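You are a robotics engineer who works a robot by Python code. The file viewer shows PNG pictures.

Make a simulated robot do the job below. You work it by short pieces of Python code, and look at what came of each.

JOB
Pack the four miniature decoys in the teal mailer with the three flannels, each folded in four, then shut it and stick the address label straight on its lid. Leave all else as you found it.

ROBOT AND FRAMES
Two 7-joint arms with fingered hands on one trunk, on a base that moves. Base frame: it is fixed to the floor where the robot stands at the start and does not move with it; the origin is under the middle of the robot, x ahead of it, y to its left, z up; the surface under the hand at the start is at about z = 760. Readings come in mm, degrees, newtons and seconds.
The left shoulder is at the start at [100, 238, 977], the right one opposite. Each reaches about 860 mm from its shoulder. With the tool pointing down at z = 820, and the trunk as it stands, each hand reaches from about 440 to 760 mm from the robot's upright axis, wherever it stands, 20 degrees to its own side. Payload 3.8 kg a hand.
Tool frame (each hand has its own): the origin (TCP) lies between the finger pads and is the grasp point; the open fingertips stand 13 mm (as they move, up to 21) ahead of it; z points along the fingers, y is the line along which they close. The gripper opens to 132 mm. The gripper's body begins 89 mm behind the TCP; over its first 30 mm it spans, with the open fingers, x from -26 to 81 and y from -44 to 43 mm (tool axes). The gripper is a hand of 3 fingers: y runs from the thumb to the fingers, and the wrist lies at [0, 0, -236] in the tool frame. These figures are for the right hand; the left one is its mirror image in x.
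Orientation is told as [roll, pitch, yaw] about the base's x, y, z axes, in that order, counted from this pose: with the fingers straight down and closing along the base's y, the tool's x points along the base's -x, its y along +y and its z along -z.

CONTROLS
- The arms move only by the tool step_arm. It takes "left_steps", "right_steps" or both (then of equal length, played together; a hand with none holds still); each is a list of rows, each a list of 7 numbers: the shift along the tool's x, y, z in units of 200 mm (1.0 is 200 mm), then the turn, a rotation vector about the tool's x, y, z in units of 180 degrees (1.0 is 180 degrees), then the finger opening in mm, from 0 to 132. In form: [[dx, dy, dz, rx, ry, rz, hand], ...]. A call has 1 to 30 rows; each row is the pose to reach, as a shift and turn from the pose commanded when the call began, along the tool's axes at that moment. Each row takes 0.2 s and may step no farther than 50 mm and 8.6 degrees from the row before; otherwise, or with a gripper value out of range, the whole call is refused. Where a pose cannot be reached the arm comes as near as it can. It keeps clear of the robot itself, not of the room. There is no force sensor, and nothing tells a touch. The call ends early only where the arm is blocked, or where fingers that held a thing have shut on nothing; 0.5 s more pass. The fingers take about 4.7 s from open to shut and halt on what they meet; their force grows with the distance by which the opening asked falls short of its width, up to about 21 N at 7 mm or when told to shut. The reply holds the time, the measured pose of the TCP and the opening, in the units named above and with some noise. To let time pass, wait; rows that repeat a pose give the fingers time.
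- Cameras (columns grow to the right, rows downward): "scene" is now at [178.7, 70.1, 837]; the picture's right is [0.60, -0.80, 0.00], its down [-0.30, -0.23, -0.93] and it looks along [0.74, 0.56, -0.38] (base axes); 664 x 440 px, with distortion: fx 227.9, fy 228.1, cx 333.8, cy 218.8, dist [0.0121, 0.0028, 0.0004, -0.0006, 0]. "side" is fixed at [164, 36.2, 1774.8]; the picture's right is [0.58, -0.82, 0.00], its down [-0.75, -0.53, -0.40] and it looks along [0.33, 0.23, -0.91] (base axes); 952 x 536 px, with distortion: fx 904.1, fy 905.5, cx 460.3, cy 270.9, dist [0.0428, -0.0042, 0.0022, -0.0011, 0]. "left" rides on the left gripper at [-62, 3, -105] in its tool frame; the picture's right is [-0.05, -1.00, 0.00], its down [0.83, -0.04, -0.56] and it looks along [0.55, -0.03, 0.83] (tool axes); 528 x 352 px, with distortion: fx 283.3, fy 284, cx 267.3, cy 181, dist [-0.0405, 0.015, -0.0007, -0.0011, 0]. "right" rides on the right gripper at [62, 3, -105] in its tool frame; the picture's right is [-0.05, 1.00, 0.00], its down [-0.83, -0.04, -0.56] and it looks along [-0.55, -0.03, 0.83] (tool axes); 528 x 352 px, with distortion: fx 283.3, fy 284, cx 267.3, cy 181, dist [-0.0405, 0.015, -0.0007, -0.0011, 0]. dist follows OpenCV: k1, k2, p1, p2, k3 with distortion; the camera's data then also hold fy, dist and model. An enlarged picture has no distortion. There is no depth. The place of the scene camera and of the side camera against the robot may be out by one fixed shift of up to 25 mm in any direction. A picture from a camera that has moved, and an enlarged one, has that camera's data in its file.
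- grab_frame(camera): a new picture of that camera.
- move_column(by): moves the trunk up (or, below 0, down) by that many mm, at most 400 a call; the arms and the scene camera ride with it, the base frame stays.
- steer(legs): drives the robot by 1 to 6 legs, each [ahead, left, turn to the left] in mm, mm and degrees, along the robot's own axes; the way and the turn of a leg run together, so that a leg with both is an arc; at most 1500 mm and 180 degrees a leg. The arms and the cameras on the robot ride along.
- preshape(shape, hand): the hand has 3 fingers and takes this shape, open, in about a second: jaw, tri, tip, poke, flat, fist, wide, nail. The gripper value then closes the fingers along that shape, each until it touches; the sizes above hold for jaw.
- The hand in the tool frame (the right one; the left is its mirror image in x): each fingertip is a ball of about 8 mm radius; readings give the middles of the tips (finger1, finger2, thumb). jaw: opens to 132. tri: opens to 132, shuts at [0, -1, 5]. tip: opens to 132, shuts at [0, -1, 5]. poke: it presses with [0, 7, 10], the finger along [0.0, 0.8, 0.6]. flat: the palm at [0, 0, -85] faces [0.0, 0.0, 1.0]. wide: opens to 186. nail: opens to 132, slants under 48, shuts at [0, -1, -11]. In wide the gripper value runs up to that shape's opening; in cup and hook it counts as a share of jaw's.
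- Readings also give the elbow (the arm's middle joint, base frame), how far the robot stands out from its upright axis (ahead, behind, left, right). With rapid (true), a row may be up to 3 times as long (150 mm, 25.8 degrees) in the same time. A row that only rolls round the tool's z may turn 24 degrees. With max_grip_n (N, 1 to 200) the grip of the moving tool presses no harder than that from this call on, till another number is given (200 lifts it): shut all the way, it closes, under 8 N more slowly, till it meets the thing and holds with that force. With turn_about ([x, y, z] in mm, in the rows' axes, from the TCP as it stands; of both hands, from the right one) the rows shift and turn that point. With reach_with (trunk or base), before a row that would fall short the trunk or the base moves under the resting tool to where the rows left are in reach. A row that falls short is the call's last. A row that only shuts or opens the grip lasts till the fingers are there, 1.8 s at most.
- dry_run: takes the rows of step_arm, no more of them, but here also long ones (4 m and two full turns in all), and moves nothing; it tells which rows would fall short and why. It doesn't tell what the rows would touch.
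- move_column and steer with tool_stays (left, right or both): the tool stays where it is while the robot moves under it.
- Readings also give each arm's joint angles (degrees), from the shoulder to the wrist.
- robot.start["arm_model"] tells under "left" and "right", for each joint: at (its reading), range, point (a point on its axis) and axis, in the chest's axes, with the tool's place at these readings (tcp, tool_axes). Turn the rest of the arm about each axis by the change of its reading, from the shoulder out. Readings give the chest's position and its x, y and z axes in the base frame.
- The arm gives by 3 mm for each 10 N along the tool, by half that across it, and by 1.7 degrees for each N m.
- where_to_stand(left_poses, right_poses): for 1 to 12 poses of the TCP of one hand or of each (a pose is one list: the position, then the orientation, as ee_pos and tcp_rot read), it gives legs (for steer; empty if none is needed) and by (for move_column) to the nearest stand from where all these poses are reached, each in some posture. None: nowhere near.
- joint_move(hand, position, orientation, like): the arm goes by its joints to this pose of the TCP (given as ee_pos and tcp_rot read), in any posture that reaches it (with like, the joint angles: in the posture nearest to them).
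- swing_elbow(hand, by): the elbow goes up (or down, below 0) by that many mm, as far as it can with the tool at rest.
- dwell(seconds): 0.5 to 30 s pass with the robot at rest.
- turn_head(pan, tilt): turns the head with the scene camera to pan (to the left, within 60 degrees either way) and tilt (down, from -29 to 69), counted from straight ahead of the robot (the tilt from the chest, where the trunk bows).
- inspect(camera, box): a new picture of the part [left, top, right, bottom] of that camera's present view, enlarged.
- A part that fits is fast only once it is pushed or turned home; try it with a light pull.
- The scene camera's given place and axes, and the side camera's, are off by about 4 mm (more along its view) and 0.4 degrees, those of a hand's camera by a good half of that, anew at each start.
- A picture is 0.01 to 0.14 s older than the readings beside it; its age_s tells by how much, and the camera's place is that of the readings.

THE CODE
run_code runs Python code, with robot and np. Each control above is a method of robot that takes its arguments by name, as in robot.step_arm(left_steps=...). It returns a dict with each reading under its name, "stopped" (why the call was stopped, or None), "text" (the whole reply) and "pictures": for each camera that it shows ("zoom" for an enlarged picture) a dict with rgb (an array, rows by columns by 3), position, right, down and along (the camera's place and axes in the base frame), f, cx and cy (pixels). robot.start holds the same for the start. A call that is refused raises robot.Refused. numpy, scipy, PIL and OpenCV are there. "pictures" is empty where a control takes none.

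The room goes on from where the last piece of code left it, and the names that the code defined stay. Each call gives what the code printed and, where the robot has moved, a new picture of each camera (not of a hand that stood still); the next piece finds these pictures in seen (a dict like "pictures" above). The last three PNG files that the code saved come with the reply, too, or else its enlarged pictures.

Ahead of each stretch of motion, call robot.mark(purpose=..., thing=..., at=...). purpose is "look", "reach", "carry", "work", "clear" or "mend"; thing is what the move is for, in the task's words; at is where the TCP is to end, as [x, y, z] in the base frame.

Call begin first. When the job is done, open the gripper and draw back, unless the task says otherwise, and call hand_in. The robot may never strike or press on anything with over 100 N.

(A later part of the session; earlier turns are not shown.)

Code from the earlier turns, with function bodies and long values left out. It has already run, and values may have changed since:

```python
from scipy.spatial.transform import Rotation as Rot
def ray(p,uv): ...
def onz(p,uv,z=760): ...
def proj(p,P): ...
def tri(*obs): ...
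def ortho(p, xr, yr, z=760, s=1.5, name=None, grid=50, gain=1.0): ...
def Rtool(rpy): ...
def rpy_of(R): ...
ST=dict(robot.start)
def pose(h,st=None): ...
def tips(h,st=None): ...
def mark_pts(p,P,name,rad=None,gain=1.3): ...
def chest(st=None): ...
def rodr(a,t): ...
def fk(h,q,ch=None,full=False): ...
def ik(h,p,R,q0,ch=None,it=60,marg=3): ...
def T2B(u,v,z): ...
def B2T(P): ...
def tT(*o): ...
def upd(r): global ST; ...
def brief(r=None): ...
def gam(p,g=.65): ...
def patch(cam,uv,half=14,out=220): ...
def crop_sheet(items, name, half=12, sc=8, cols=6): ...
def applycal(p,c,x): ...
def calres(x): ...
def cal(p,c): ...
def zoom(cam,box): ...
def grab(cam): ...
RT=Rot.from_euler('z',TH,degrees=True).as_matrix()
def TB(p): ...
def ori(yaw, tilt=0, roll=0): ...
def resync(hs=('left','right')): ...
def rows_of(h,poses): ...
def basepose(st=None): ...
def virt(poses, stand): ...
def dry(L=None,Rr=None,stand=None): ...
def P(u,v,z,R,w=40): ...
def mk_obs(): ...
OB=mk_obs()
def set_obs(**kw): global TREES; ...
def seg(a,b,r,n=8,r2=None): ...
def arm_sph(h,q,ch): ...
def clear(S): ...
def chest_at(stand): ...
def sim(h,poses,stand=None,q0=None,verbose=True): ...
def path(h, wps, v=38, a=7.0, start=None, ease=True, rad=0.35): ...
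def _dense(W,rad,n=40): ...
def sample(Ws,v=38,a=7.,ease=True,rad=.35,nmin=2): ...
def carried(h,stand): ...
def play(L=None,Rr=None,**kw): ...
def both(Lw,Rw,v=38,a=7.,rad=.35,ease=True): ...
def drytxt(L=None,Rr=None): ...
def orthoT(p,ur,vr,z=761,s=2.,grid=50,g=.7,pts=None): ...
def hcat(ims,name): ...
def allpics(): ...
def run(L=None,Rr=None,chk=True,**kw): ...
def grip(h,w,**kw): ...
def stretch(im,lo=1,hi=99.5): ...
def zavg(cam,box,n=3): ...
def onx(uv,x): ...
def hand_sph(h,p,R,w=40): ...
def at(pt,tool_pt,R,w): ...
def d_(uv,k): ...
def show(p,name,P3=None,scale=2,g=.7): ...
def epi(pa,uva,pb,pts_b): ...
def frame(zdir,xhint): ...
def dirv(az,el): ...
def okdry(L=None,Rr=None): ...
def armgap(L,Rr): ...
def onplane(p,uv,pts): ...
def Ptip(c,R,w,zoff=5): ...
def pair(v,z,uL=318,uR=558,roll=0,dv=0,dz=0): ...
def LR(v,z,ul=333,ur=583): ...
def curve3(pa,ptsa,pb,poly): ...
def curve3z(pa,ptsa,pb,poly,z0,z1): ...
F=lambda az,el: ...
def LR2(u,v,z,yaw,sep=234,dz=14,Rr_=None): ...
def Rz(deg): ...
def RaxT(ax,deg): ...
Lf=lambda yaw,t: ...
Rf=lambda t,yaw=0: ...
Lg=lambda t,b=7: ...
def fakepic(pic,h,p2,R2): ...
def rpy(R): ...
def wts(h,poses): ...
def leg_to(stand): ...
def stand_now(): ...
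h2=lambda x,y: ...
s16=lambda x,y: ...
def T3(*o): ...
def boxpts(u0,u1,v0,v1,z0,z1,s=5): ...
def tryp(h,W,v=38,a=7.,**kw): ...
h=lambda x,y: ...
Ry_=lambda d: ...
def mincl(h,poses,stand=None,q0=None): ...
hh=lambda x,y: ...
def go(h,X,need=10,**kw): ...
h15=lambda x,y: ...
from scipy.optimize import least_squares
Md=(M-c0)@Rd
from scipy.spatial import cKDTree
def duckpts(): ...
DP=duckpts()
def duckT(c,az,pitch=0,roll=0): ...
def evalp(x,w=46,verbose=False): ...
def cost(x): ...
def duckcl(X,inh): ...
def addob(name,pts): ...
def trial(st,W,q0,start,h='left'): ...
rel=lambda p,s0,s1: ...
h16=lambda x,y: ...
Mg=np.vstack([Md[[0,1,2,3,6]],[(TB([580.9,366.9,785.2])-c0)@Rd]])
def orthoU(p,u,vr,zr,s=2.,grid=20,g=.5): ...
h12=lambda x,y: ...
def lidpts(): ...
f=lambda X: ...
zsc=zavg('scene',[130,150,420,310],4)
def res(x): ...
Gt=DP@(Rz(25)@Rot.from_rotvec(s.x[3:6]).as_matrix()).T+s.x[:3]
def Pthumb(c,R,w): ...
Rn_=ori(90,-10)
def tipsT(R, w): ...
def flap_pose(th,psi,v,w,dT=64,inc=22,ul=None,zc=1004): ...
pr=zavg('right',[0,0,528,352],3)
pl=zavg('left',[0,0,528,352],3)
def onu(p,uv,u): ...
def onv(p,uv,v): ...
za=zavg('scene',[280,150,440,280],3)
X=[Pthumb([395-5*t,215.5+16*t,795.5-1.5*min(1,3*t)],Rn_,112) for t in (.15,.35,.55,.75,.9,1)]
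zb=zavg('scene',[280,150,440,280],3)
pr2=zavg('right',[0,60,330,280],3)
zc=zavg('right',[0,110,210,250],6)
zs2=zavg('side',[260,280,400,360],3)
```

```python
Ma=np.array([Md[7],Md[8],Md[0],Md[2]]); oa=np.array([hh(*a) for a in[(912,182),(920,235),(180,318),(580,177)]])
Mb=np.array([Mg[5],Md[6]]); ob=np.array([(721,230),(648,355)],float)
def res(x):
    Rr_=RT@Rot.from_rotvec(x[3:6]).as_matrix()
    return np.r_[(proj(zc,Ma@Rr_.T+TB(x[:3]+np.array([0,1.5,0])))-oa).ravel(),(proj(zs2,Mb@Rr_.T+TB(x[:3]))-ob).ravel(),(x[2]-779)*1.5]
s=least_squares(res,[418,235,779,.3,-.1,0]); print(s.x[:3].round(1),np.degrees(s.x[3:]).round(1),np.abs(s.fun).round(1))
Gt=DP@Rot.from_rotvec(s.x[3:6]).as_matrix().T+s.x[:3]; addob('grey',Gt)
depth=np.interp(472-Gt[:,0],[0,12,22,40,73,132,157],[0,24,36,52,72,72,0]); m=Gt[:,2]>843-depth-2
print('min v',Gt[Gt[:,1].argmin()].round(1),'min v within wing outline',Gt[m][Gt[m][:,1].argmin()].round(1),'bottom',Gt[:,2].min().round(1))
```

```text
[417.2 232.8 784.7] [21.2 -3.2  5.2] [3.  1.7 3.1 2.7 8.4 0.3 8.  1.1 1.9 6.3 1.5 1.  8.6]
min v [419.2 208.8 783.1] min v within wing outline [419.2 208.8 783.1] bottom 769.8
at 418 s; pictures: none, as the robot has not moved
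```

```python
tg=cKDTree(Gt); zz=np.arange(815,770,-.25); d,i=tg.query(np.c_[np.full(len(zz),410),np.full(len(zz),214),zz]); k=np.argmax(d<8); print(zz[k])
zc_=min(zz[k],797)-1
X=[Pthumb(c,Rn_,112) for c in([391,231,801],[398,224,807],[408,216.5,805],[410,215.7,799],[410,215.7,zc_])]
X+=[Pthumb([410-1*t,215.7+12*t,zc_-1*min(1,3*t)],Rn_,112) for t in (.15,.4,.65,.87,1)]
r=go('right',X,need={'hgrey':-9,'hbox':1})
print(ST['right_fingertips'])
zc=zavg('right',[0,110,260,280],5); show(zc,'/tmp/a.png',scale=2,g=.4)
zs2=zavg('side',[260,280,400,360],3); show(zs2,'/tmp/b.png',scale=1,g=.45)
```

```text
800.5
10 ik 0.3 {'hbox': (3, 7), 'hwhite': (33, 0), 'hgrey': (-6, 6)} elb [ 334.  -28. 1066.]
right ikerr 0.3 head 173 qend [ 84.  40. -78. 116.  73. -95. -86.] {'hbox': (3, 7), 'hwhite': (33, 0), 'hgrey': (-6, 6)}
right at [344.1 228.1 799.4] err [ 0.1 -0.3  0.5] ang 0.5 w 111.2 q [84, 40, -78, 116, 72, -95, -86] elb [ 334.  -27. 1066.]
[[12.4, 63.1, 5.9], [-12.2, 63.1, 5.2], [-0.2, -65.3, 3.6]]
at 420 s; pictures: scene, right, side, a.png, b.png
```

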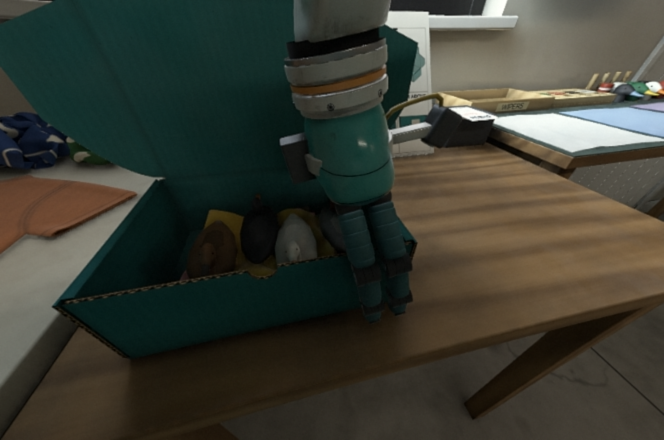

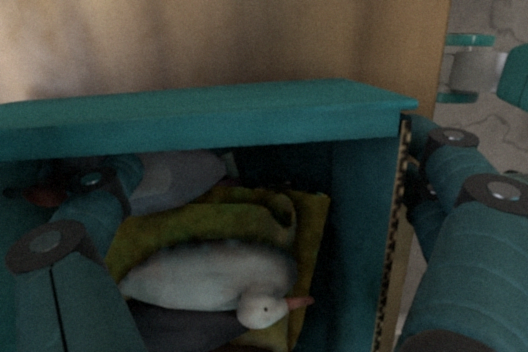

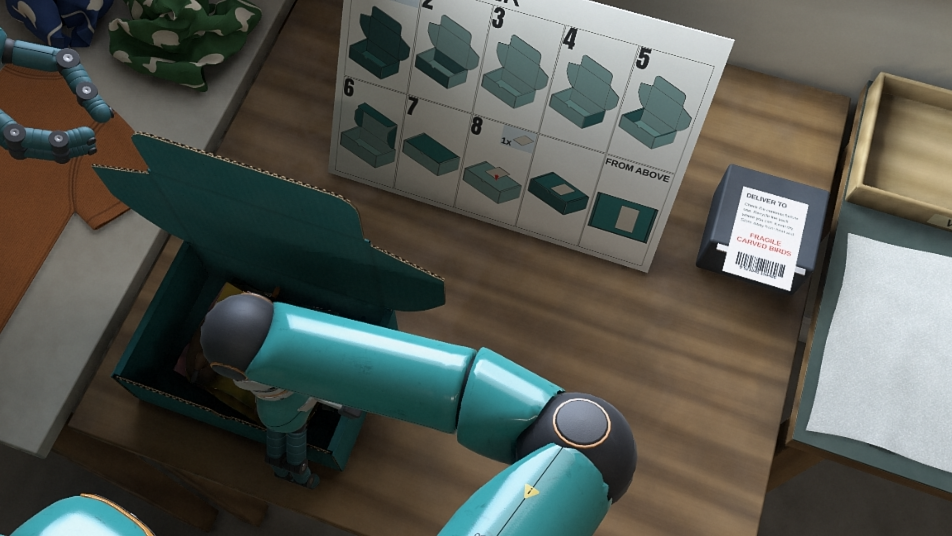

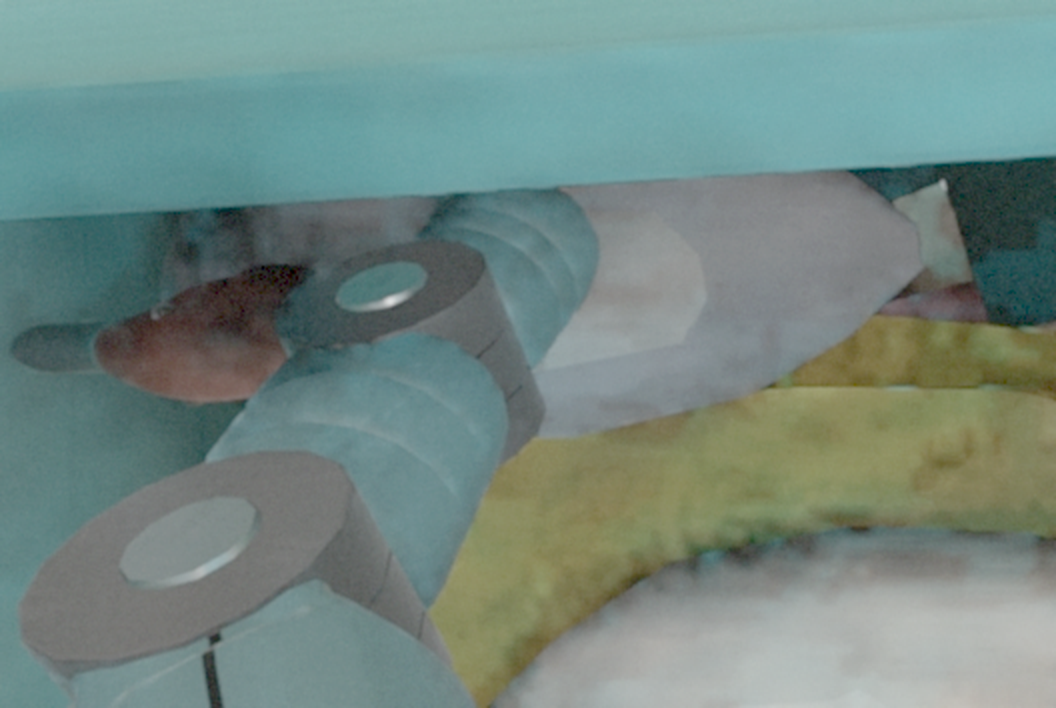

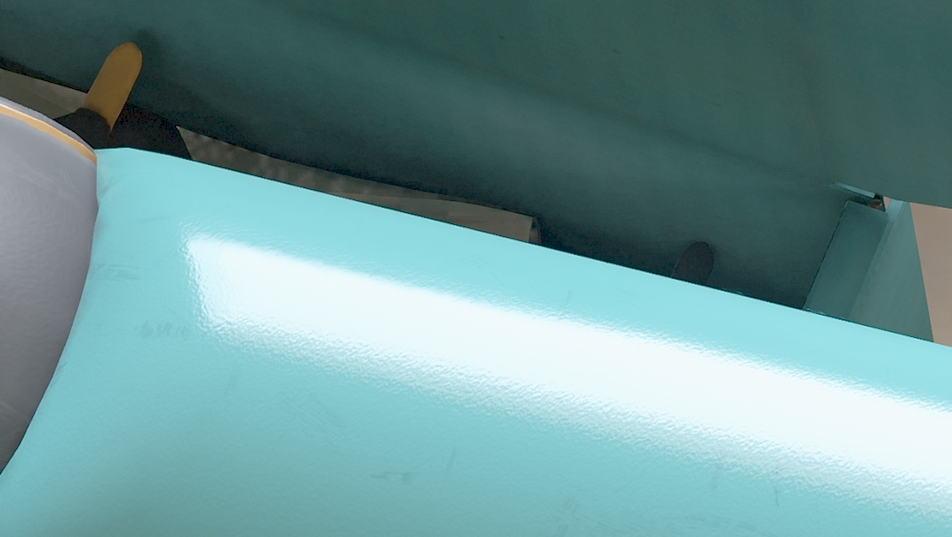

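```python
Ma=np.array([Md[7],Md[8],Mg[5],Md[5],Md[2],Md[4]]); oa=np.array([hh(*a) for a in[(917,225),(922,268),(13,347),(157,313),(668,220),(686,343)]])
def res(x):
    Rr_=RT@Rot.from_rotvec(x[3:6]).as_matrix()
    return np.r_[(proj(zc,Ma@Rr_.T+TB(x[:3]+np.array([0,1.5,0])))-oa).ravel(),(proj(zs2,Mg[5:6]@Rr_.T+TB(x[:3]))-np.array([701,245])).ravel(),(x[2]-779)*1.5]
s=least_squares(res,[418,235,779,.3,-.1,0]); print(s.x[:3].round(1),np.degrees(s.x[3:]).round(1),np.abs(s.fun).round(1))
Gt=DP@Rot.from_rotvec(s.x[3:6]).as_matrix().T+s.x[:3]; addob('grey',Gt)
depth=np.interp(472-Gt[:,0],[0,12,22,40,73,132,157],[0,24,36,52,72,72,0]); m=Gt[:,2]>843-depth-2
print('min v',Gt[Gt[:,1].argmin()].round(1),'min v within wing outline',Gt[m][Gt[m][:,1].argmin()].round(1),'bottom',Gt[:,2].min().round(1))
print('inner',[B2T(onz(zc,hh(*q),844)).round(1) for q in((50,217),(1000,160))])
```

```text
[415.6 234.  780.6] [7.3 0.8 3.7] [5.6 2.1 6.4 0.2 4.5 0.4 1.  0.8 6.6 1.7 2.1 3.8 4.2 8.8 2.5]
min v [417.2 209.9 782.5] min v within wing outline [417.2 209.9 782.5] bottom 768.9
inner [array([411.8, 205.9, 844. ]), array([347.6, 205. , 844. ])]
at 420 s; pictures: none, as the robot has not moved
```

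```python
tg=cKDTree(Gt); zz=np.arange(815,770,-.25); d,i=tg.query(np.c_[np.full(len(zz),408),np.full(len(zz),214),zz]); k=np.argmax(d<8); print(zz[k])
X=[Pthumb(c,Rn_,112) for c in([409,225,799],[408,218,800],[408,215.7,797],[408,215.7,792])]
X+=[Pthumb([408,215.7+10*t,792-2*min(1,2*t)],Rn_,112) for t in (.2,.5,.8,1)]
r=go('right',X,need={'hgrey':-9,'hbox':1})
print(ST['right_fingertips'])
zc=zavg('right',[0,110,260,280],5); show(zc,'/tmp/a.png',scale=2,g=.4)
zs2=zavg('side',[260,280,400,360],3); show(zs2,'/tmp/b.png',scale=1,g=.45)
```

```text
798.5
8 ik 0.1 {'hbox': (1, 7), 'hwhite': (37, 7), 'hgrey': (-7, 3)} elb [ 332.  -29. 1063.]
right ikerr 0.1 head 191 qend [ 84.  41. -78. 116.  72. -95. -87.] {'hbox': (1, 7), 'hwhite': (37, 7), 'hgrey': (-7, 3)}
right at [343.6 225.5 796. ] err [ 0.6 -0.9  2.1] ang 1.0 w 111.2 q [84, 41, -78, 117, 71, -95, -86] elb [ 333.  -30. 1064.]
[[12.4, 63.1, 5.9], [-12.2, 63.1, 5.2], [-0.2, -65.3, 3.6]]
at 422 s; pictures: scene, right, side, a.png, b.png
```

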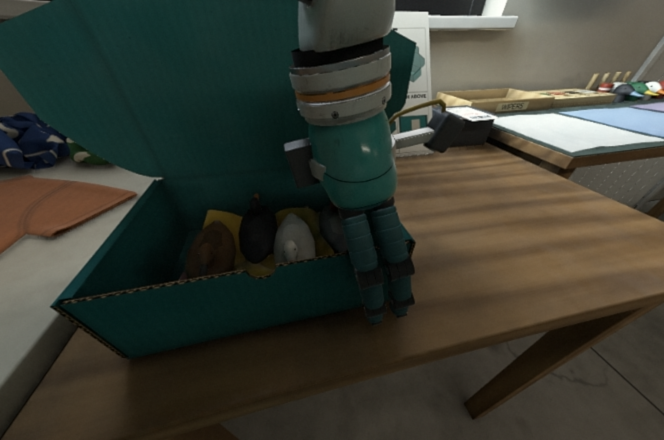

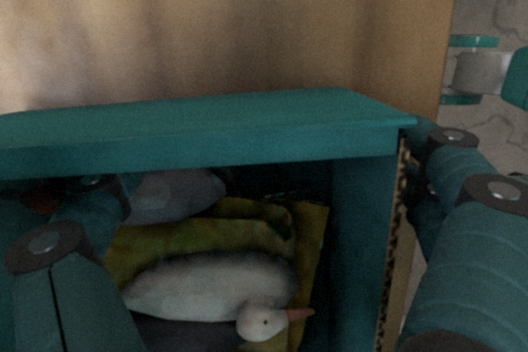

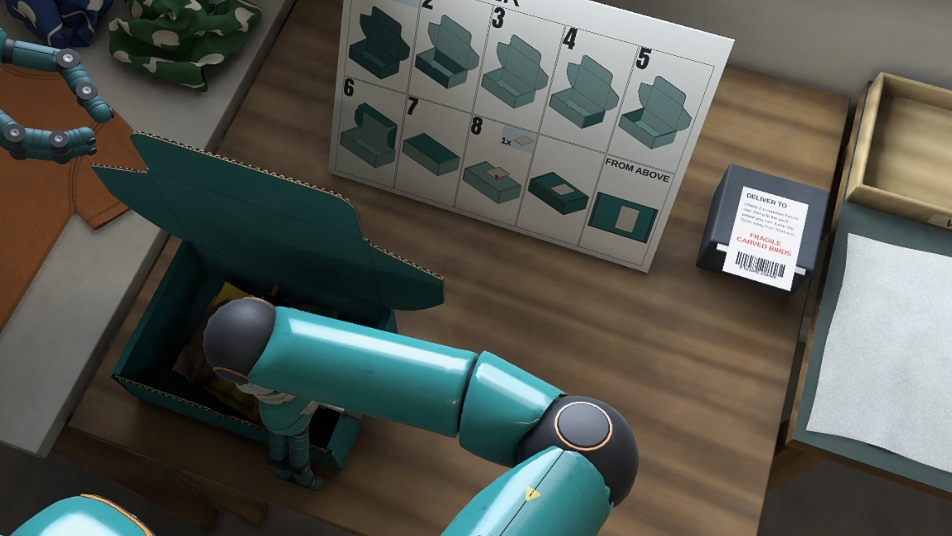

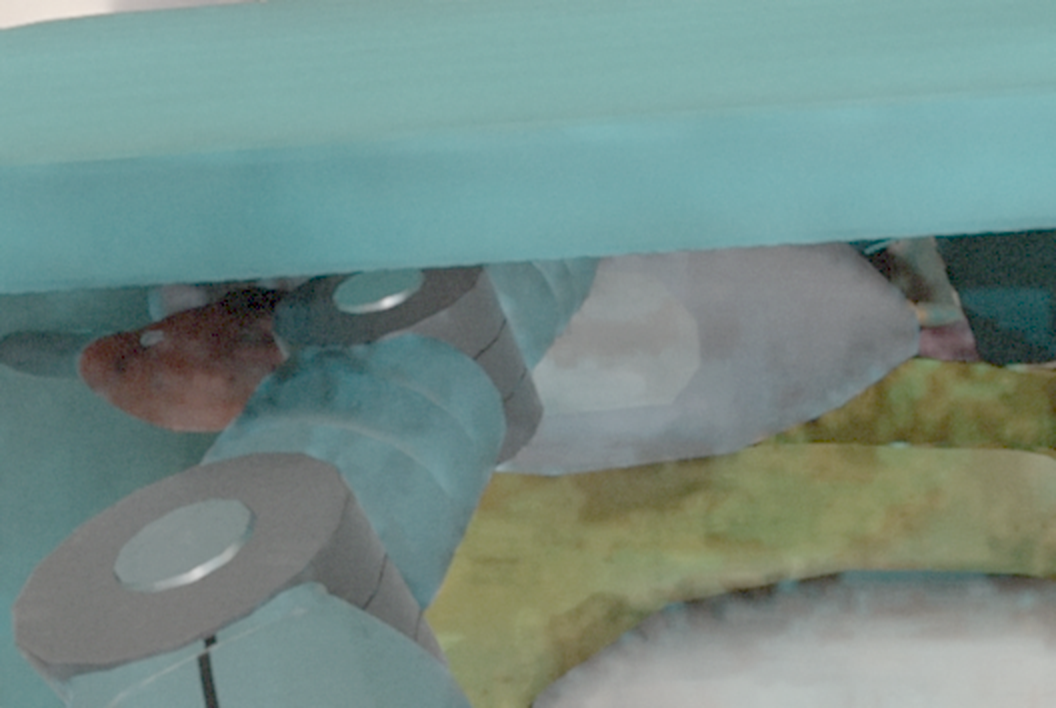

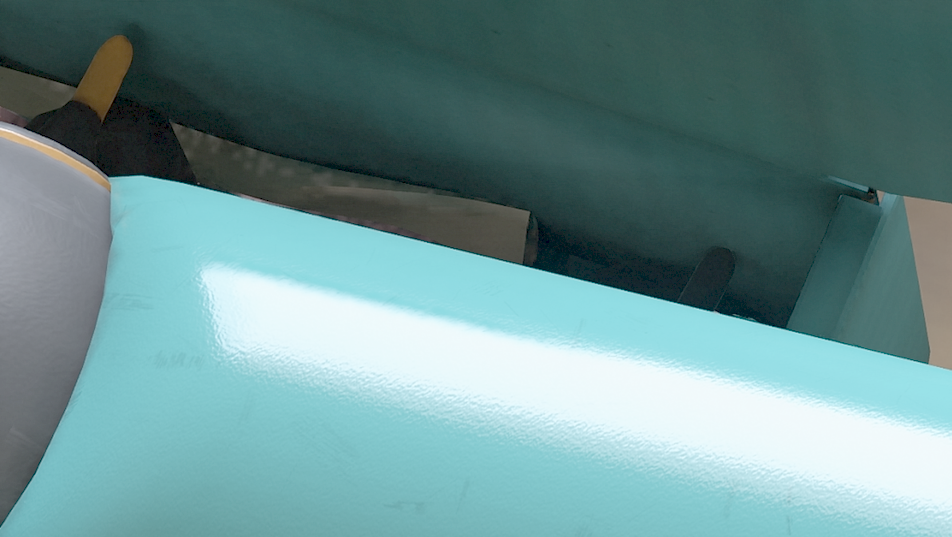

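```python
Rw=ori(90,50)
X=[Pthumb([408,225,797],Rn_,112),Pthumb([407,223,808],Rn_,112)]
X+=path('right',[Pthumb([402,222,872],Rn_,105),Pthumb([420,130,900],ori(90,15),85),Pthumb([490,108,925],Rw,70)],v=28,start=X[-1])
robot.mark(purpose='reach',thing="mailer's right wing",at=X[-1][0].tolist())
r=go('right',X,need={'hgrey':-9,'hbox':1,'hlid':12})
zsc=zavg('scene',[130,150,420,310],4); show(zsc,'/tmp/a.png',scale=1.6,g=.45)
zs2=zavg('side',[160,270,370,450],4); orthoT(zs2,(300,480),(195,450),z=785,s=4,grid=20,g=.5).save('/tmp/b.png')
```

```text
14 ik 0.2 {'hbox': (5, 0), 'hlid': (14, 11), 'hwhite': (39, 0), 'hgrey': (-5, 0)} elb [ 180. -212. 1103.]
right ikerr 0.2 head 188 qend [  56.   79.  -41.  100.  129.  -63. -161.] {'hbox': (5, 0), 'hlid': (14, 11), 'hwhite': (39, 0), 'hgrey': (-5, 0)}
right at [446.  105.  927.6] err [-0.   0.1  0. ] ang 0.2 w 69.9 q [55, 79, -40, 100, 129, -63, -160] elb [ 181. -212. 1101.]
at 425 s; pictures: scene, right, side, a.png, b.png
```

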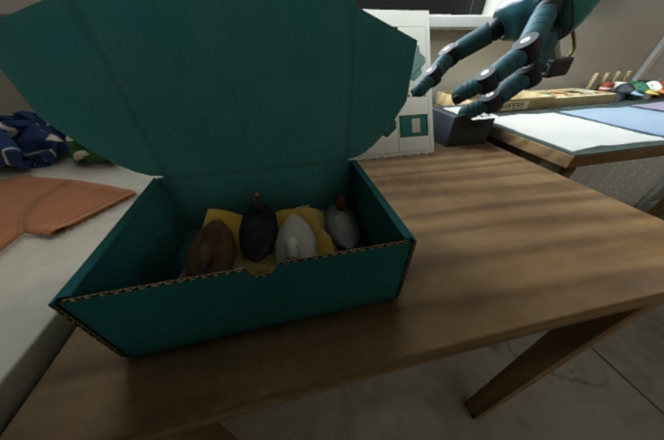

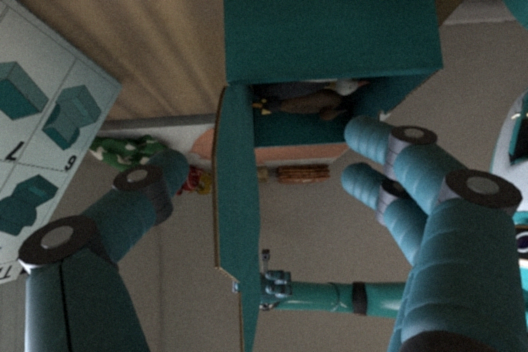

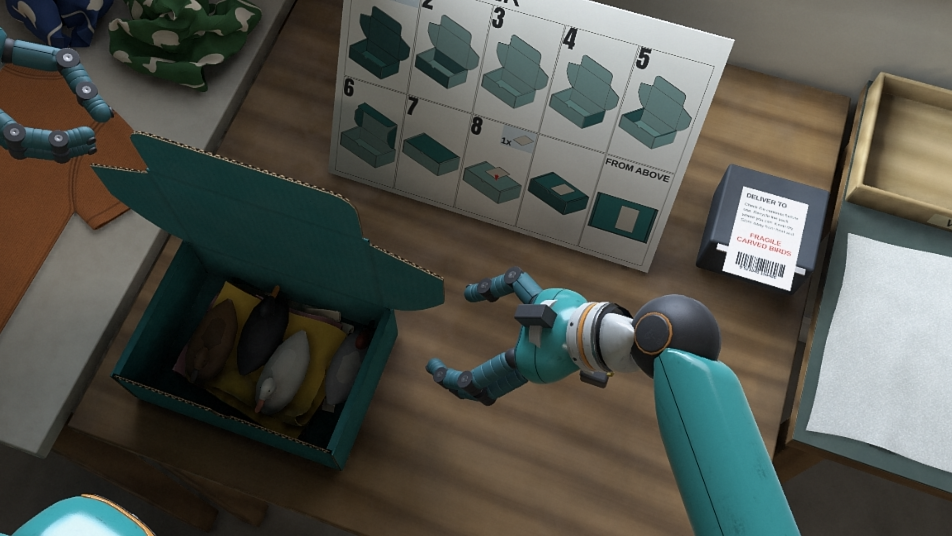

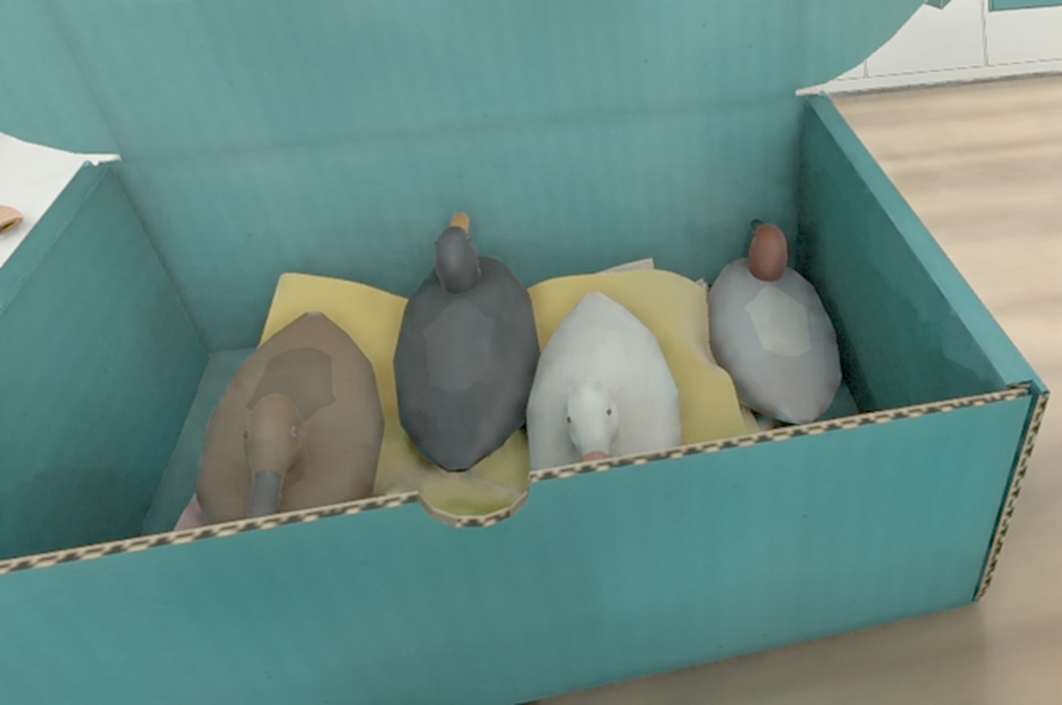

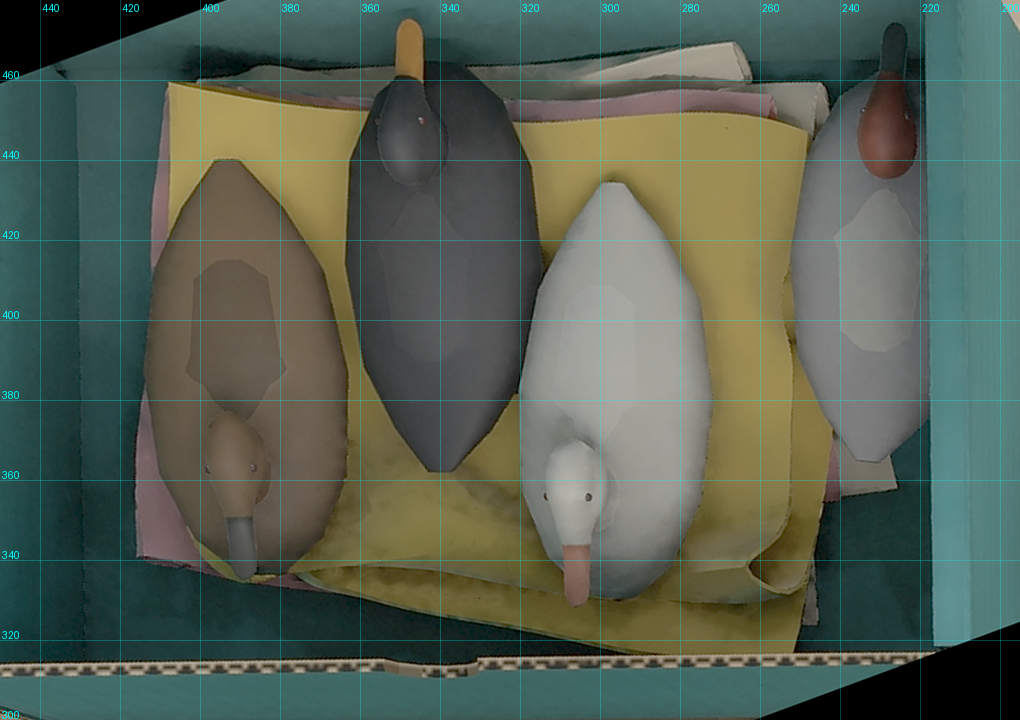

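```python
zs2g=zavg('side',[300,290,420,420],3); show(zs2g,'/tmp/a.png',scale=1,g=.45)
zsg=zavg('scene',[295,175,400,260],5); show(zsg,'/tmp/b.png',scale=1.6,g=.42)
```

```text
at 425 s; pictures: a.png, b.png
```

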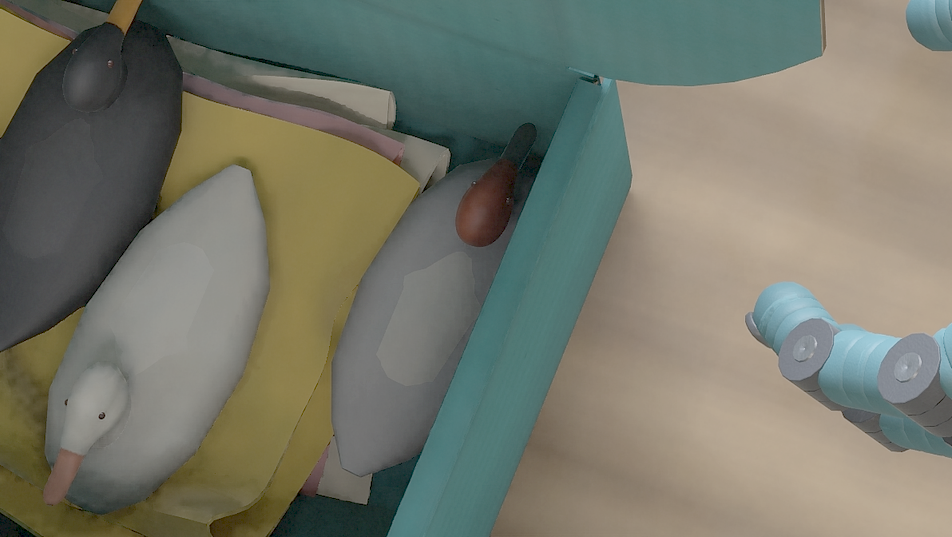

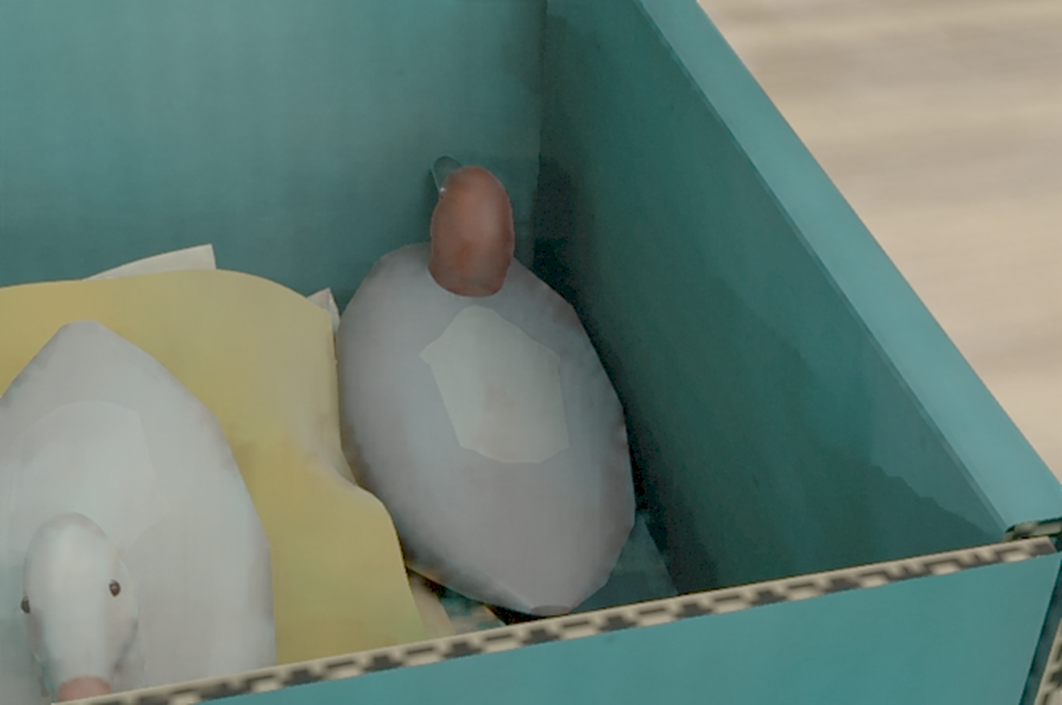

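```python
Ma=np.array([Md[0],Md[3],Md[4],Md[2],Mg[5],Md[6],Md[8],Md[7]])
oa=np.array([h16(*a) for a in[(478,307),(420,355),(460,445),(568,447),(445,159),(442,190),(532,608),(570,610)]])
ob=np.array([(463,251),(410,274),(376,355),(432,380),(528,126),(477,182),(341,466),(362,476)],float)
print([T3((zsg,a),(zs2g,b))[0].tolist() for a,b in zip(oa,ob)])
def res(x):
    Q=Ma@(RT@Rot.from_rotvec(x[3:6]).as_matrix()).T+TB(x[:3])
    return np.r_[(proj(zsg,Q)-oa).ravel(),(proj(zs2g,Q)-ob).ravel()]
s=least_squares(res,[413,230,777,0,0,0]); print(s.x[:3].round(1),np.degrees(s.x[3:]).round(1),np.abs(s.fun).max().round(1))
Gt=DP@Rot.from_rotvec(s.x[3:6]).as_matrix().T+s.x[:3]; addob('grey',Gt); gp=s.x.copy()
print('min v',Gt[Gt[:,1].argmin()].round(1),'bottom',Gt[:,2].min().round(1))
print('wall inner',B2T(onz(zs2g,(390,530),844)).round(1),B2T(onz(zs2g,(580,82),844)).round(1),B2T(onz(zsg,h16(1005,530),844)).round(1),B2T(onz(zsg,h16(640,5),844)).round(1))
for u_ in (405,395,385,375,367):
    m=abs(Gt[:,0]-u_)<1.5; g_=Gt[m]; print(u_,g_[g_[:,1].argmin()].round(1),g_[:,2].min().round(0),g_[:,2].max().round(0))
```

```text
[[432.5, 228.8, 787.4], [421.8, 240.6, 786.9], [397.0, 239.9, 788.1], [396.3, 223.1, 785.5], [471.3, 225.3, 792.4], [449.0, 230.7, 800.3], [366.0, 237.1, 783.3], [365.9, 231.2, 781.6]]
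[420.4 232.4 773.8] [12.4 -2.1 -4.5] 14.2
min v [418.4 208.2 773.4] bottom 761.1
wall inner [342.1 203.9 844. ] [470.8 204.8 844. ] [309.7 205.4 844. ] [427.4 206.8 844. ]
405 [406.1 211.2 773.3] 761.0 789.0
395 [396.3 213.6 773.1] 761.0 788.0
385 [386.5 217.4 776.2] 765.0 787.0
375 [374.4 224.1 777.9] 771.0 786.0
367 [367.3 229.7 781.3] 778.0 785.0
at 425 s; pictures: none, as the robot has not moved
```

```python
print('junction',[B2T(onz(zsg,h16(*q),763)).round(1) for q in((642,517),(680,594))])
for q in((573,305),(622,405),(636,520),(610,578)): print(q,[B2T(onz(zsg,h16(*q),z_)).round(1).tolist() for z_ in(770,774,778)])
rr=np.arange(20,140,6.); dd=np.interp(rr,[0,12,22,40,73,132,157],[0,24,36,52,72,72,0])
Wg=np.c_[471.5-rr,np.full(len(rr),211.3),843-dd]
I=show(zsg,None,P3=Wg@RT.T,scale=1.6,g=.42); I.save('/tmp/a.png')
print(Wg.round(0).tolist()[4:12])
```

```text
junction [array([402.1, 208. , 763. ]), array([383.7, 207.6, 763. ])]
(573, 305) [[452.6, 205.7, 770.0], [447.4, 207.4, 774.0], [442.2, 209.2, 778.0]]
(622, 405) [[422.8, 205.5, 770.0], [418.2, 207.3, 774.0], [413.5, 209.0, 778.0]]
(636, 520) [[394.5, 212.0, 770.0], [390.4, 213.6, 774.0], [386.3, 215.3, 778.0]]
(610, 578) [[382.7, 220.0, 770.0], [378.9, 221.4, 774.0], [375.0, 222.9, 778.0]]
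[[428.0, 211.0, 789.0], [422.0, 211.0, 785.0], [416.0, 211.0, 781.0], [410.0, 211.0, 778.0], [404.0, 211.0, 774.0], [398.0, 211.0, 771.0], [392.0, 211.0, 771.0], [386.0, 211.0, 771.0]]
at 425 s; pictures: a.png
```

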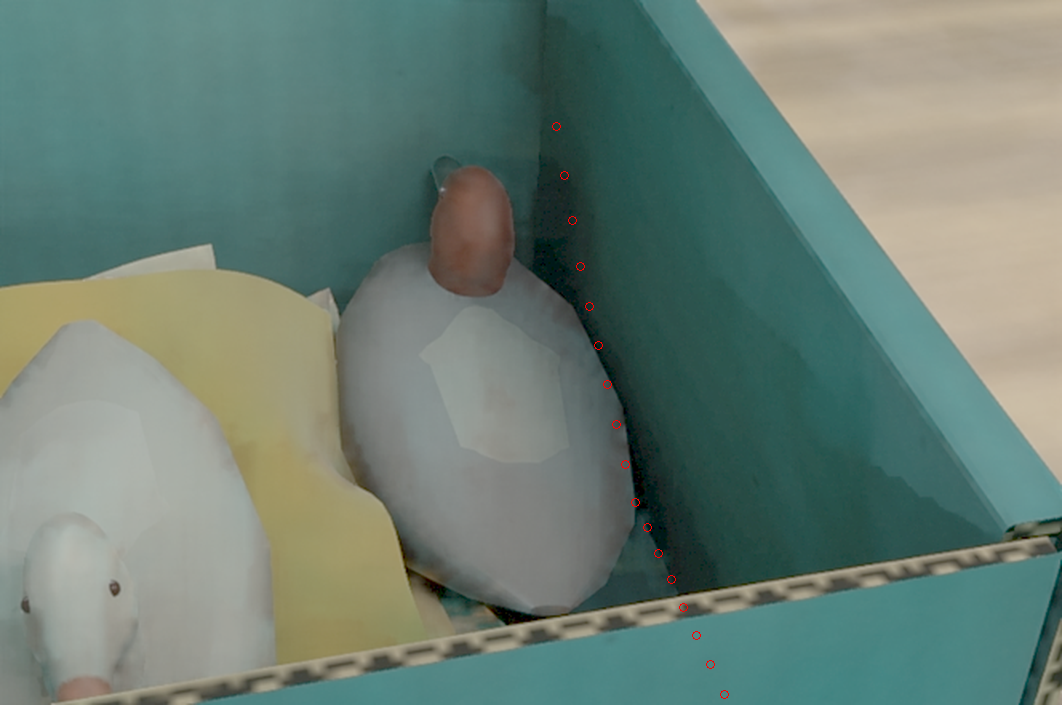

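```python
pl=zavg('left',[150,0,400,200],3); show(pl,'/tmp/a.png',scale=2,g=.6)
zl2=zavg('side',[80,110,470,340],3); orthoU(zl2,471,(110,530),(820,1110),s=2.4).save('/tmp/b.png')
```

```text
at 425 s; pictures: a.png, b.png
```

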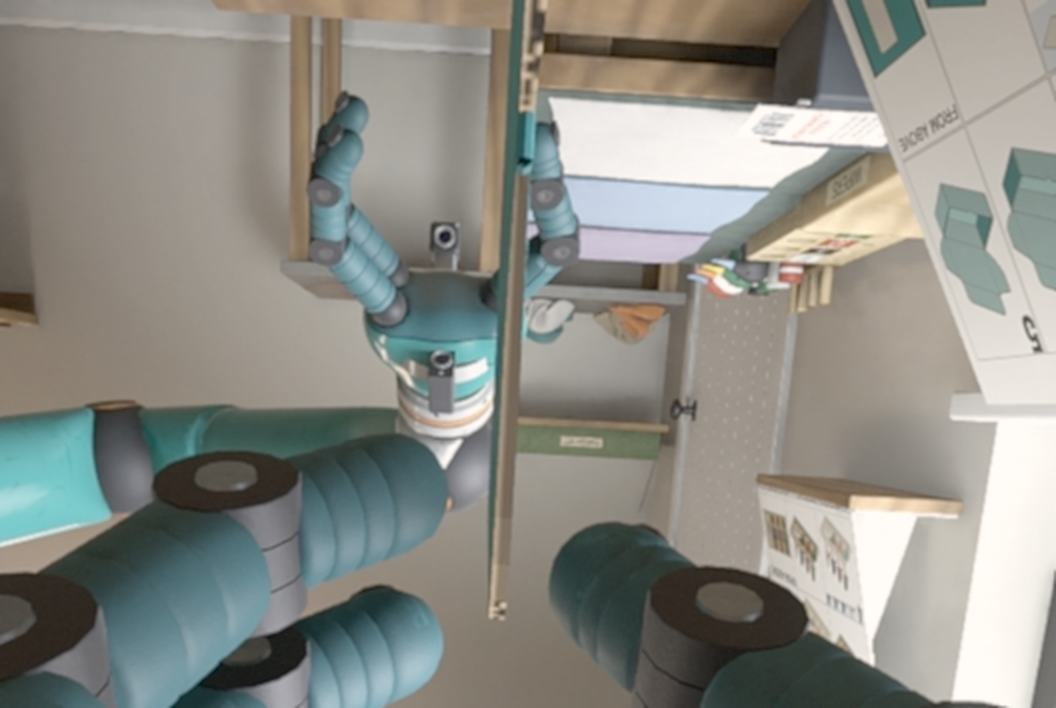

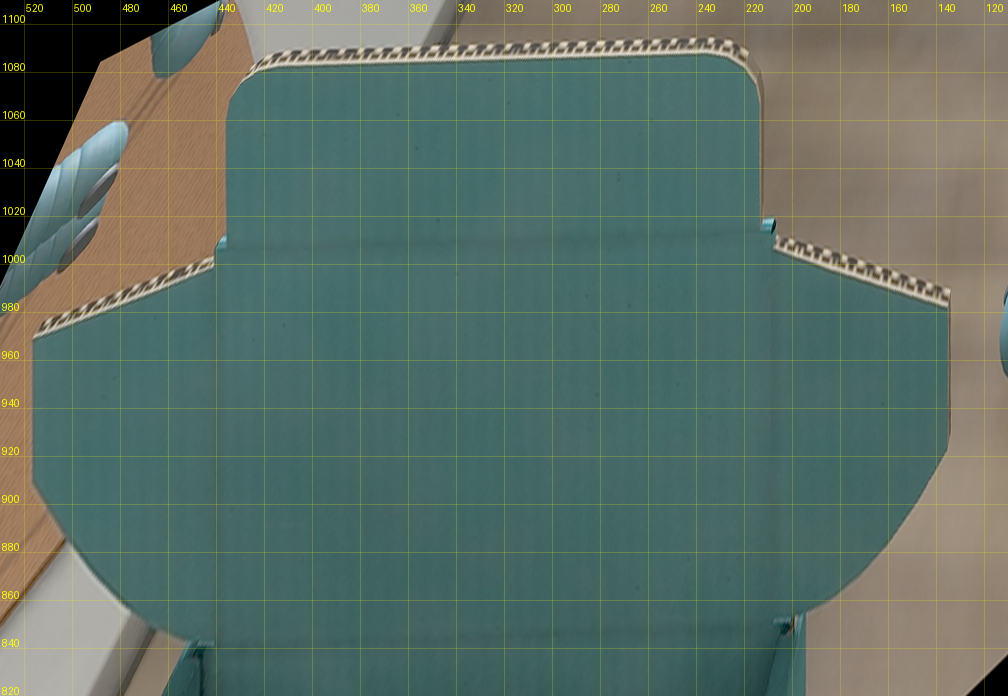

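```python
print('flap top',onv(pl,hh(499,616),418).round(1),'mid',onv(pl,hh(508,400),432).round(1),'lid corner top',onv(pl,hh(526,170),437).round(1),'wing root',onv(pl,hh(527,110),439).round(1))
UL=468.; ZC=1011.
kw=dict(inc=20,ul=UL,zc=ZC)
Xi=[flap_pose(0,0,v,14,dT=d,**kw) for v,d in((458,58),(438,53),(418,52),(405,52))]+[flap_pose(0,p,405,14,dT=d,**kw) for p,d in ((12,55),(24,58),(35,61))]
for p in Xi[3::3]: print([B2T(p[0]+p[1]@np.array(t)).round(1) for t in ([-12,15,5],[12,15,5],[0,-16,4])])
ths=[3,9,16,23,30,37,44,51,58,65,72,79,86,93,100,106,110]
Xf=[flap_pose(t,35,405,14,dT=61,**kw) for t in ths]
lidlow=cKDTree(np.array([[UL,a[1],a[2]+5] for a in OB['lid'] if a[2]<=1003])@RT.T)
print([round((lidlow.query(hand_sph('left',*p)[:,:3])[0]-hand_sph('left',*p)[:,3]).min()) for p in Xi+Xf])
print(mincl('left',Xi+Xf)[:2]); 
```

```text
flap top [ 469.   418.  1087.5] mid [ 468.2  432.  1048.3] lid corner top [ 469.   437.  1014.6] wing root [ 468.6  439.  1006.9]
[array([ 452.5,  408.2, 1051.4]), array([ 452.5,  400. , 1073.9]), array([ 483.5,  405. , 1063. ])]
[array([ 458.6,  408.2, 1044.7]), array([ 445.7,  400. , 1063.2]), array([ 477.4,  405. , 1072. ])]
[47, 39, 38, 38, 35, 32, 30, 29, 29, 29, 29, 29, 28, 28, 28, 27, 27, 26, 24, 21, 17, 11, 6, 2]
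(array([  25.8865795 ,   48.22269561,  -19.537358  ,  107.56805695,
        -24.44768477,   45.06095881, -152.9167837 ]), np.float64(0.27255214951108553))
at 425 s; pictures: none, as the robot has not moved
```

```python
Xi=[flap_pose(0,0,v,14,dT=d,**kw) for v,d in((458,60),(438,56),(418,55),(405,55))]+[flap_pose(0,p,405,14,dT=d,**kw) for p,d in ((8,57),(16,59),(23,61),(30,63))]
Xf=[flap_pose(t,35,405,14,dT=64,**kw) for t in (1,8,16,24,32,40,45)]
robot.mark(purpose='work',thing="mailer's front flap",at=flap_pose(110,35,405,14,dT=64,**kw)[0].tolist())
print(dry(Xi+Xf,None)['text'][:100])
r=play(Xi+Xf,None); print(ST['left_fingertips'])
pr=zavg('right',[120,60,420,352],3); show(pr,'/tmp/a.png',scale=2,g=.55)
zl2=zavg('side',[40,60,470,340],2); show(zl2,'/tmp/b.png',scale=1.1,g=.55)
```

```text
every row is in reach
left fingertips at the last pose, as now bent (base frame): [[315.0, 507.0, 10
left at [ 423.5  409.5 1049.9] err [-1.7  0.8  2.5] ang 0.3 w 15.0 q [46, 84, -39, 127, 1, 16, -94] elb [ 150.  855. 1107.]
[[-11.8, 16.3, 4.9], [12.4, 14.1, 5.5], [-0.9, -19.9, 5.2]]
at 429 s; pictures: scene, left, side, a.png, b.png
```

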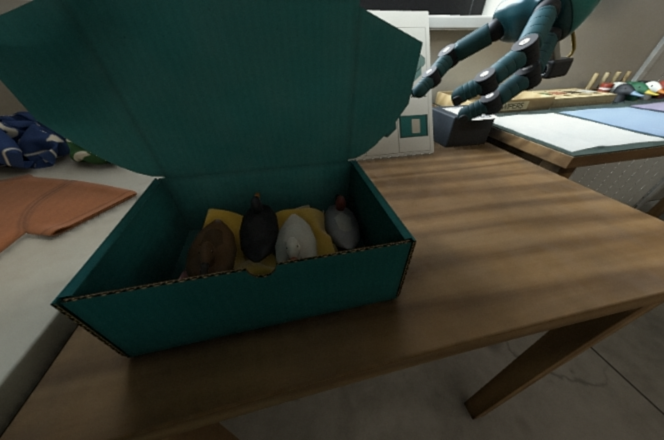

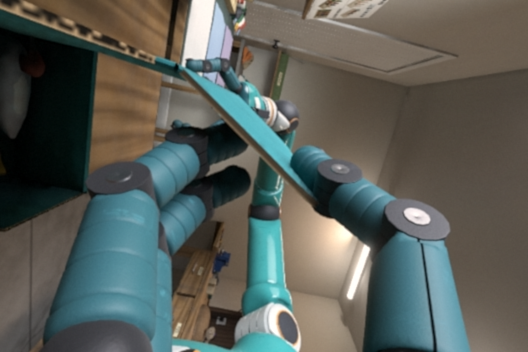

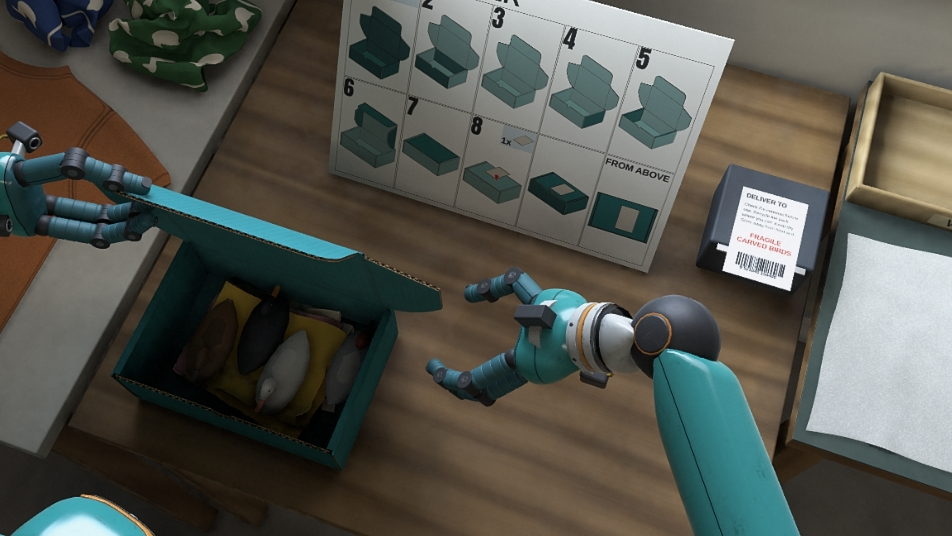

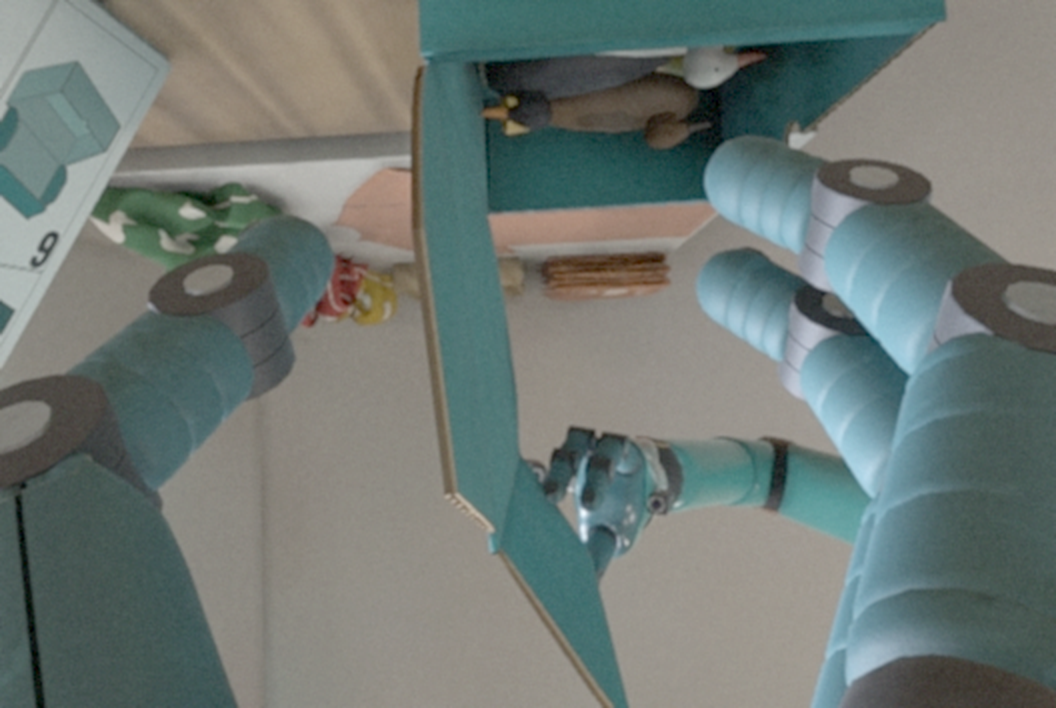

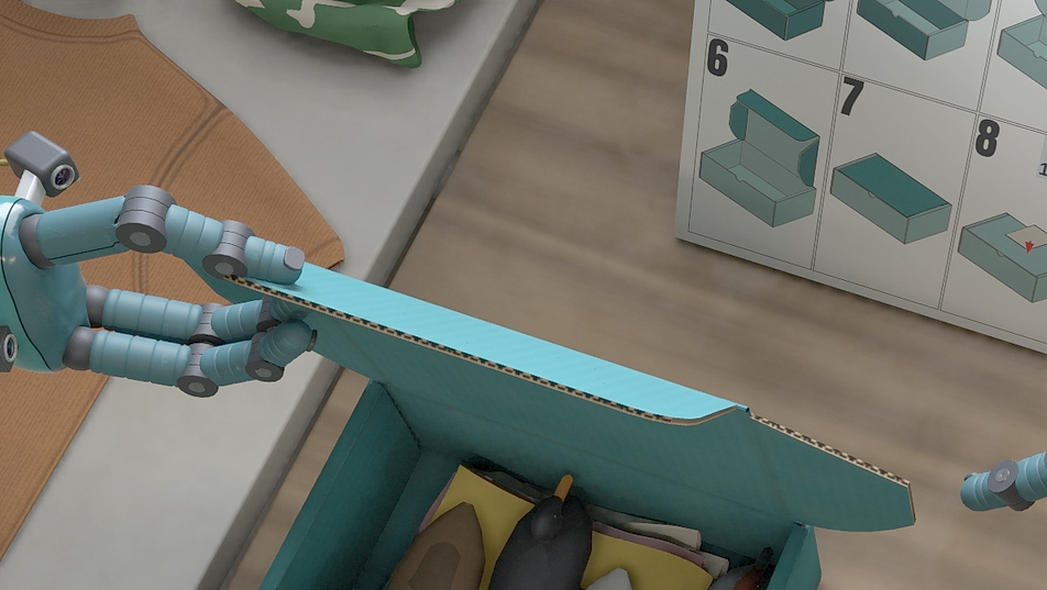

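```python
def lidang(p,hinge,crease,tip,vv=211):
    a,b,c=[onv(p,q,v_) for q,v_ in zip((hinge,crease,tip),(vv-2,vv,vv+3))]
    ph=np.degrees(np.arctan2(a[0]-b[0],b[2]-a[2])); tot=np.degrees(np.arctan2(b[0]-c[0],c[2]-b[2]))
    print('hinge',a.round(1),'crease',b.round(1),'tip',c.round(1),'lid %.1f flap %.1f'%(ph,tot-ph))
lidang(pr,hh(427,60),hh(497,548),hh(606,702))
pl=zavg('left',[100,0,400,260],3); show(pl,'/tmp/a.png',scale=2,g=.6)
print([B2T(t).round(1) for t in tips('left')])
```

```text
hinge [477.5 209.  837.9] crease [ 458.6  211.  1004.9] tip [ 425.2  214.  1054.7] lid 6.5 flap 27.4
[array([ 433.3,  409.1, 1031.7]), array([ 411.5,  400.2, 1037.6]), array([ 429.5,  404.9, 1069. ])]
at 429 s; pictures: a.png
```

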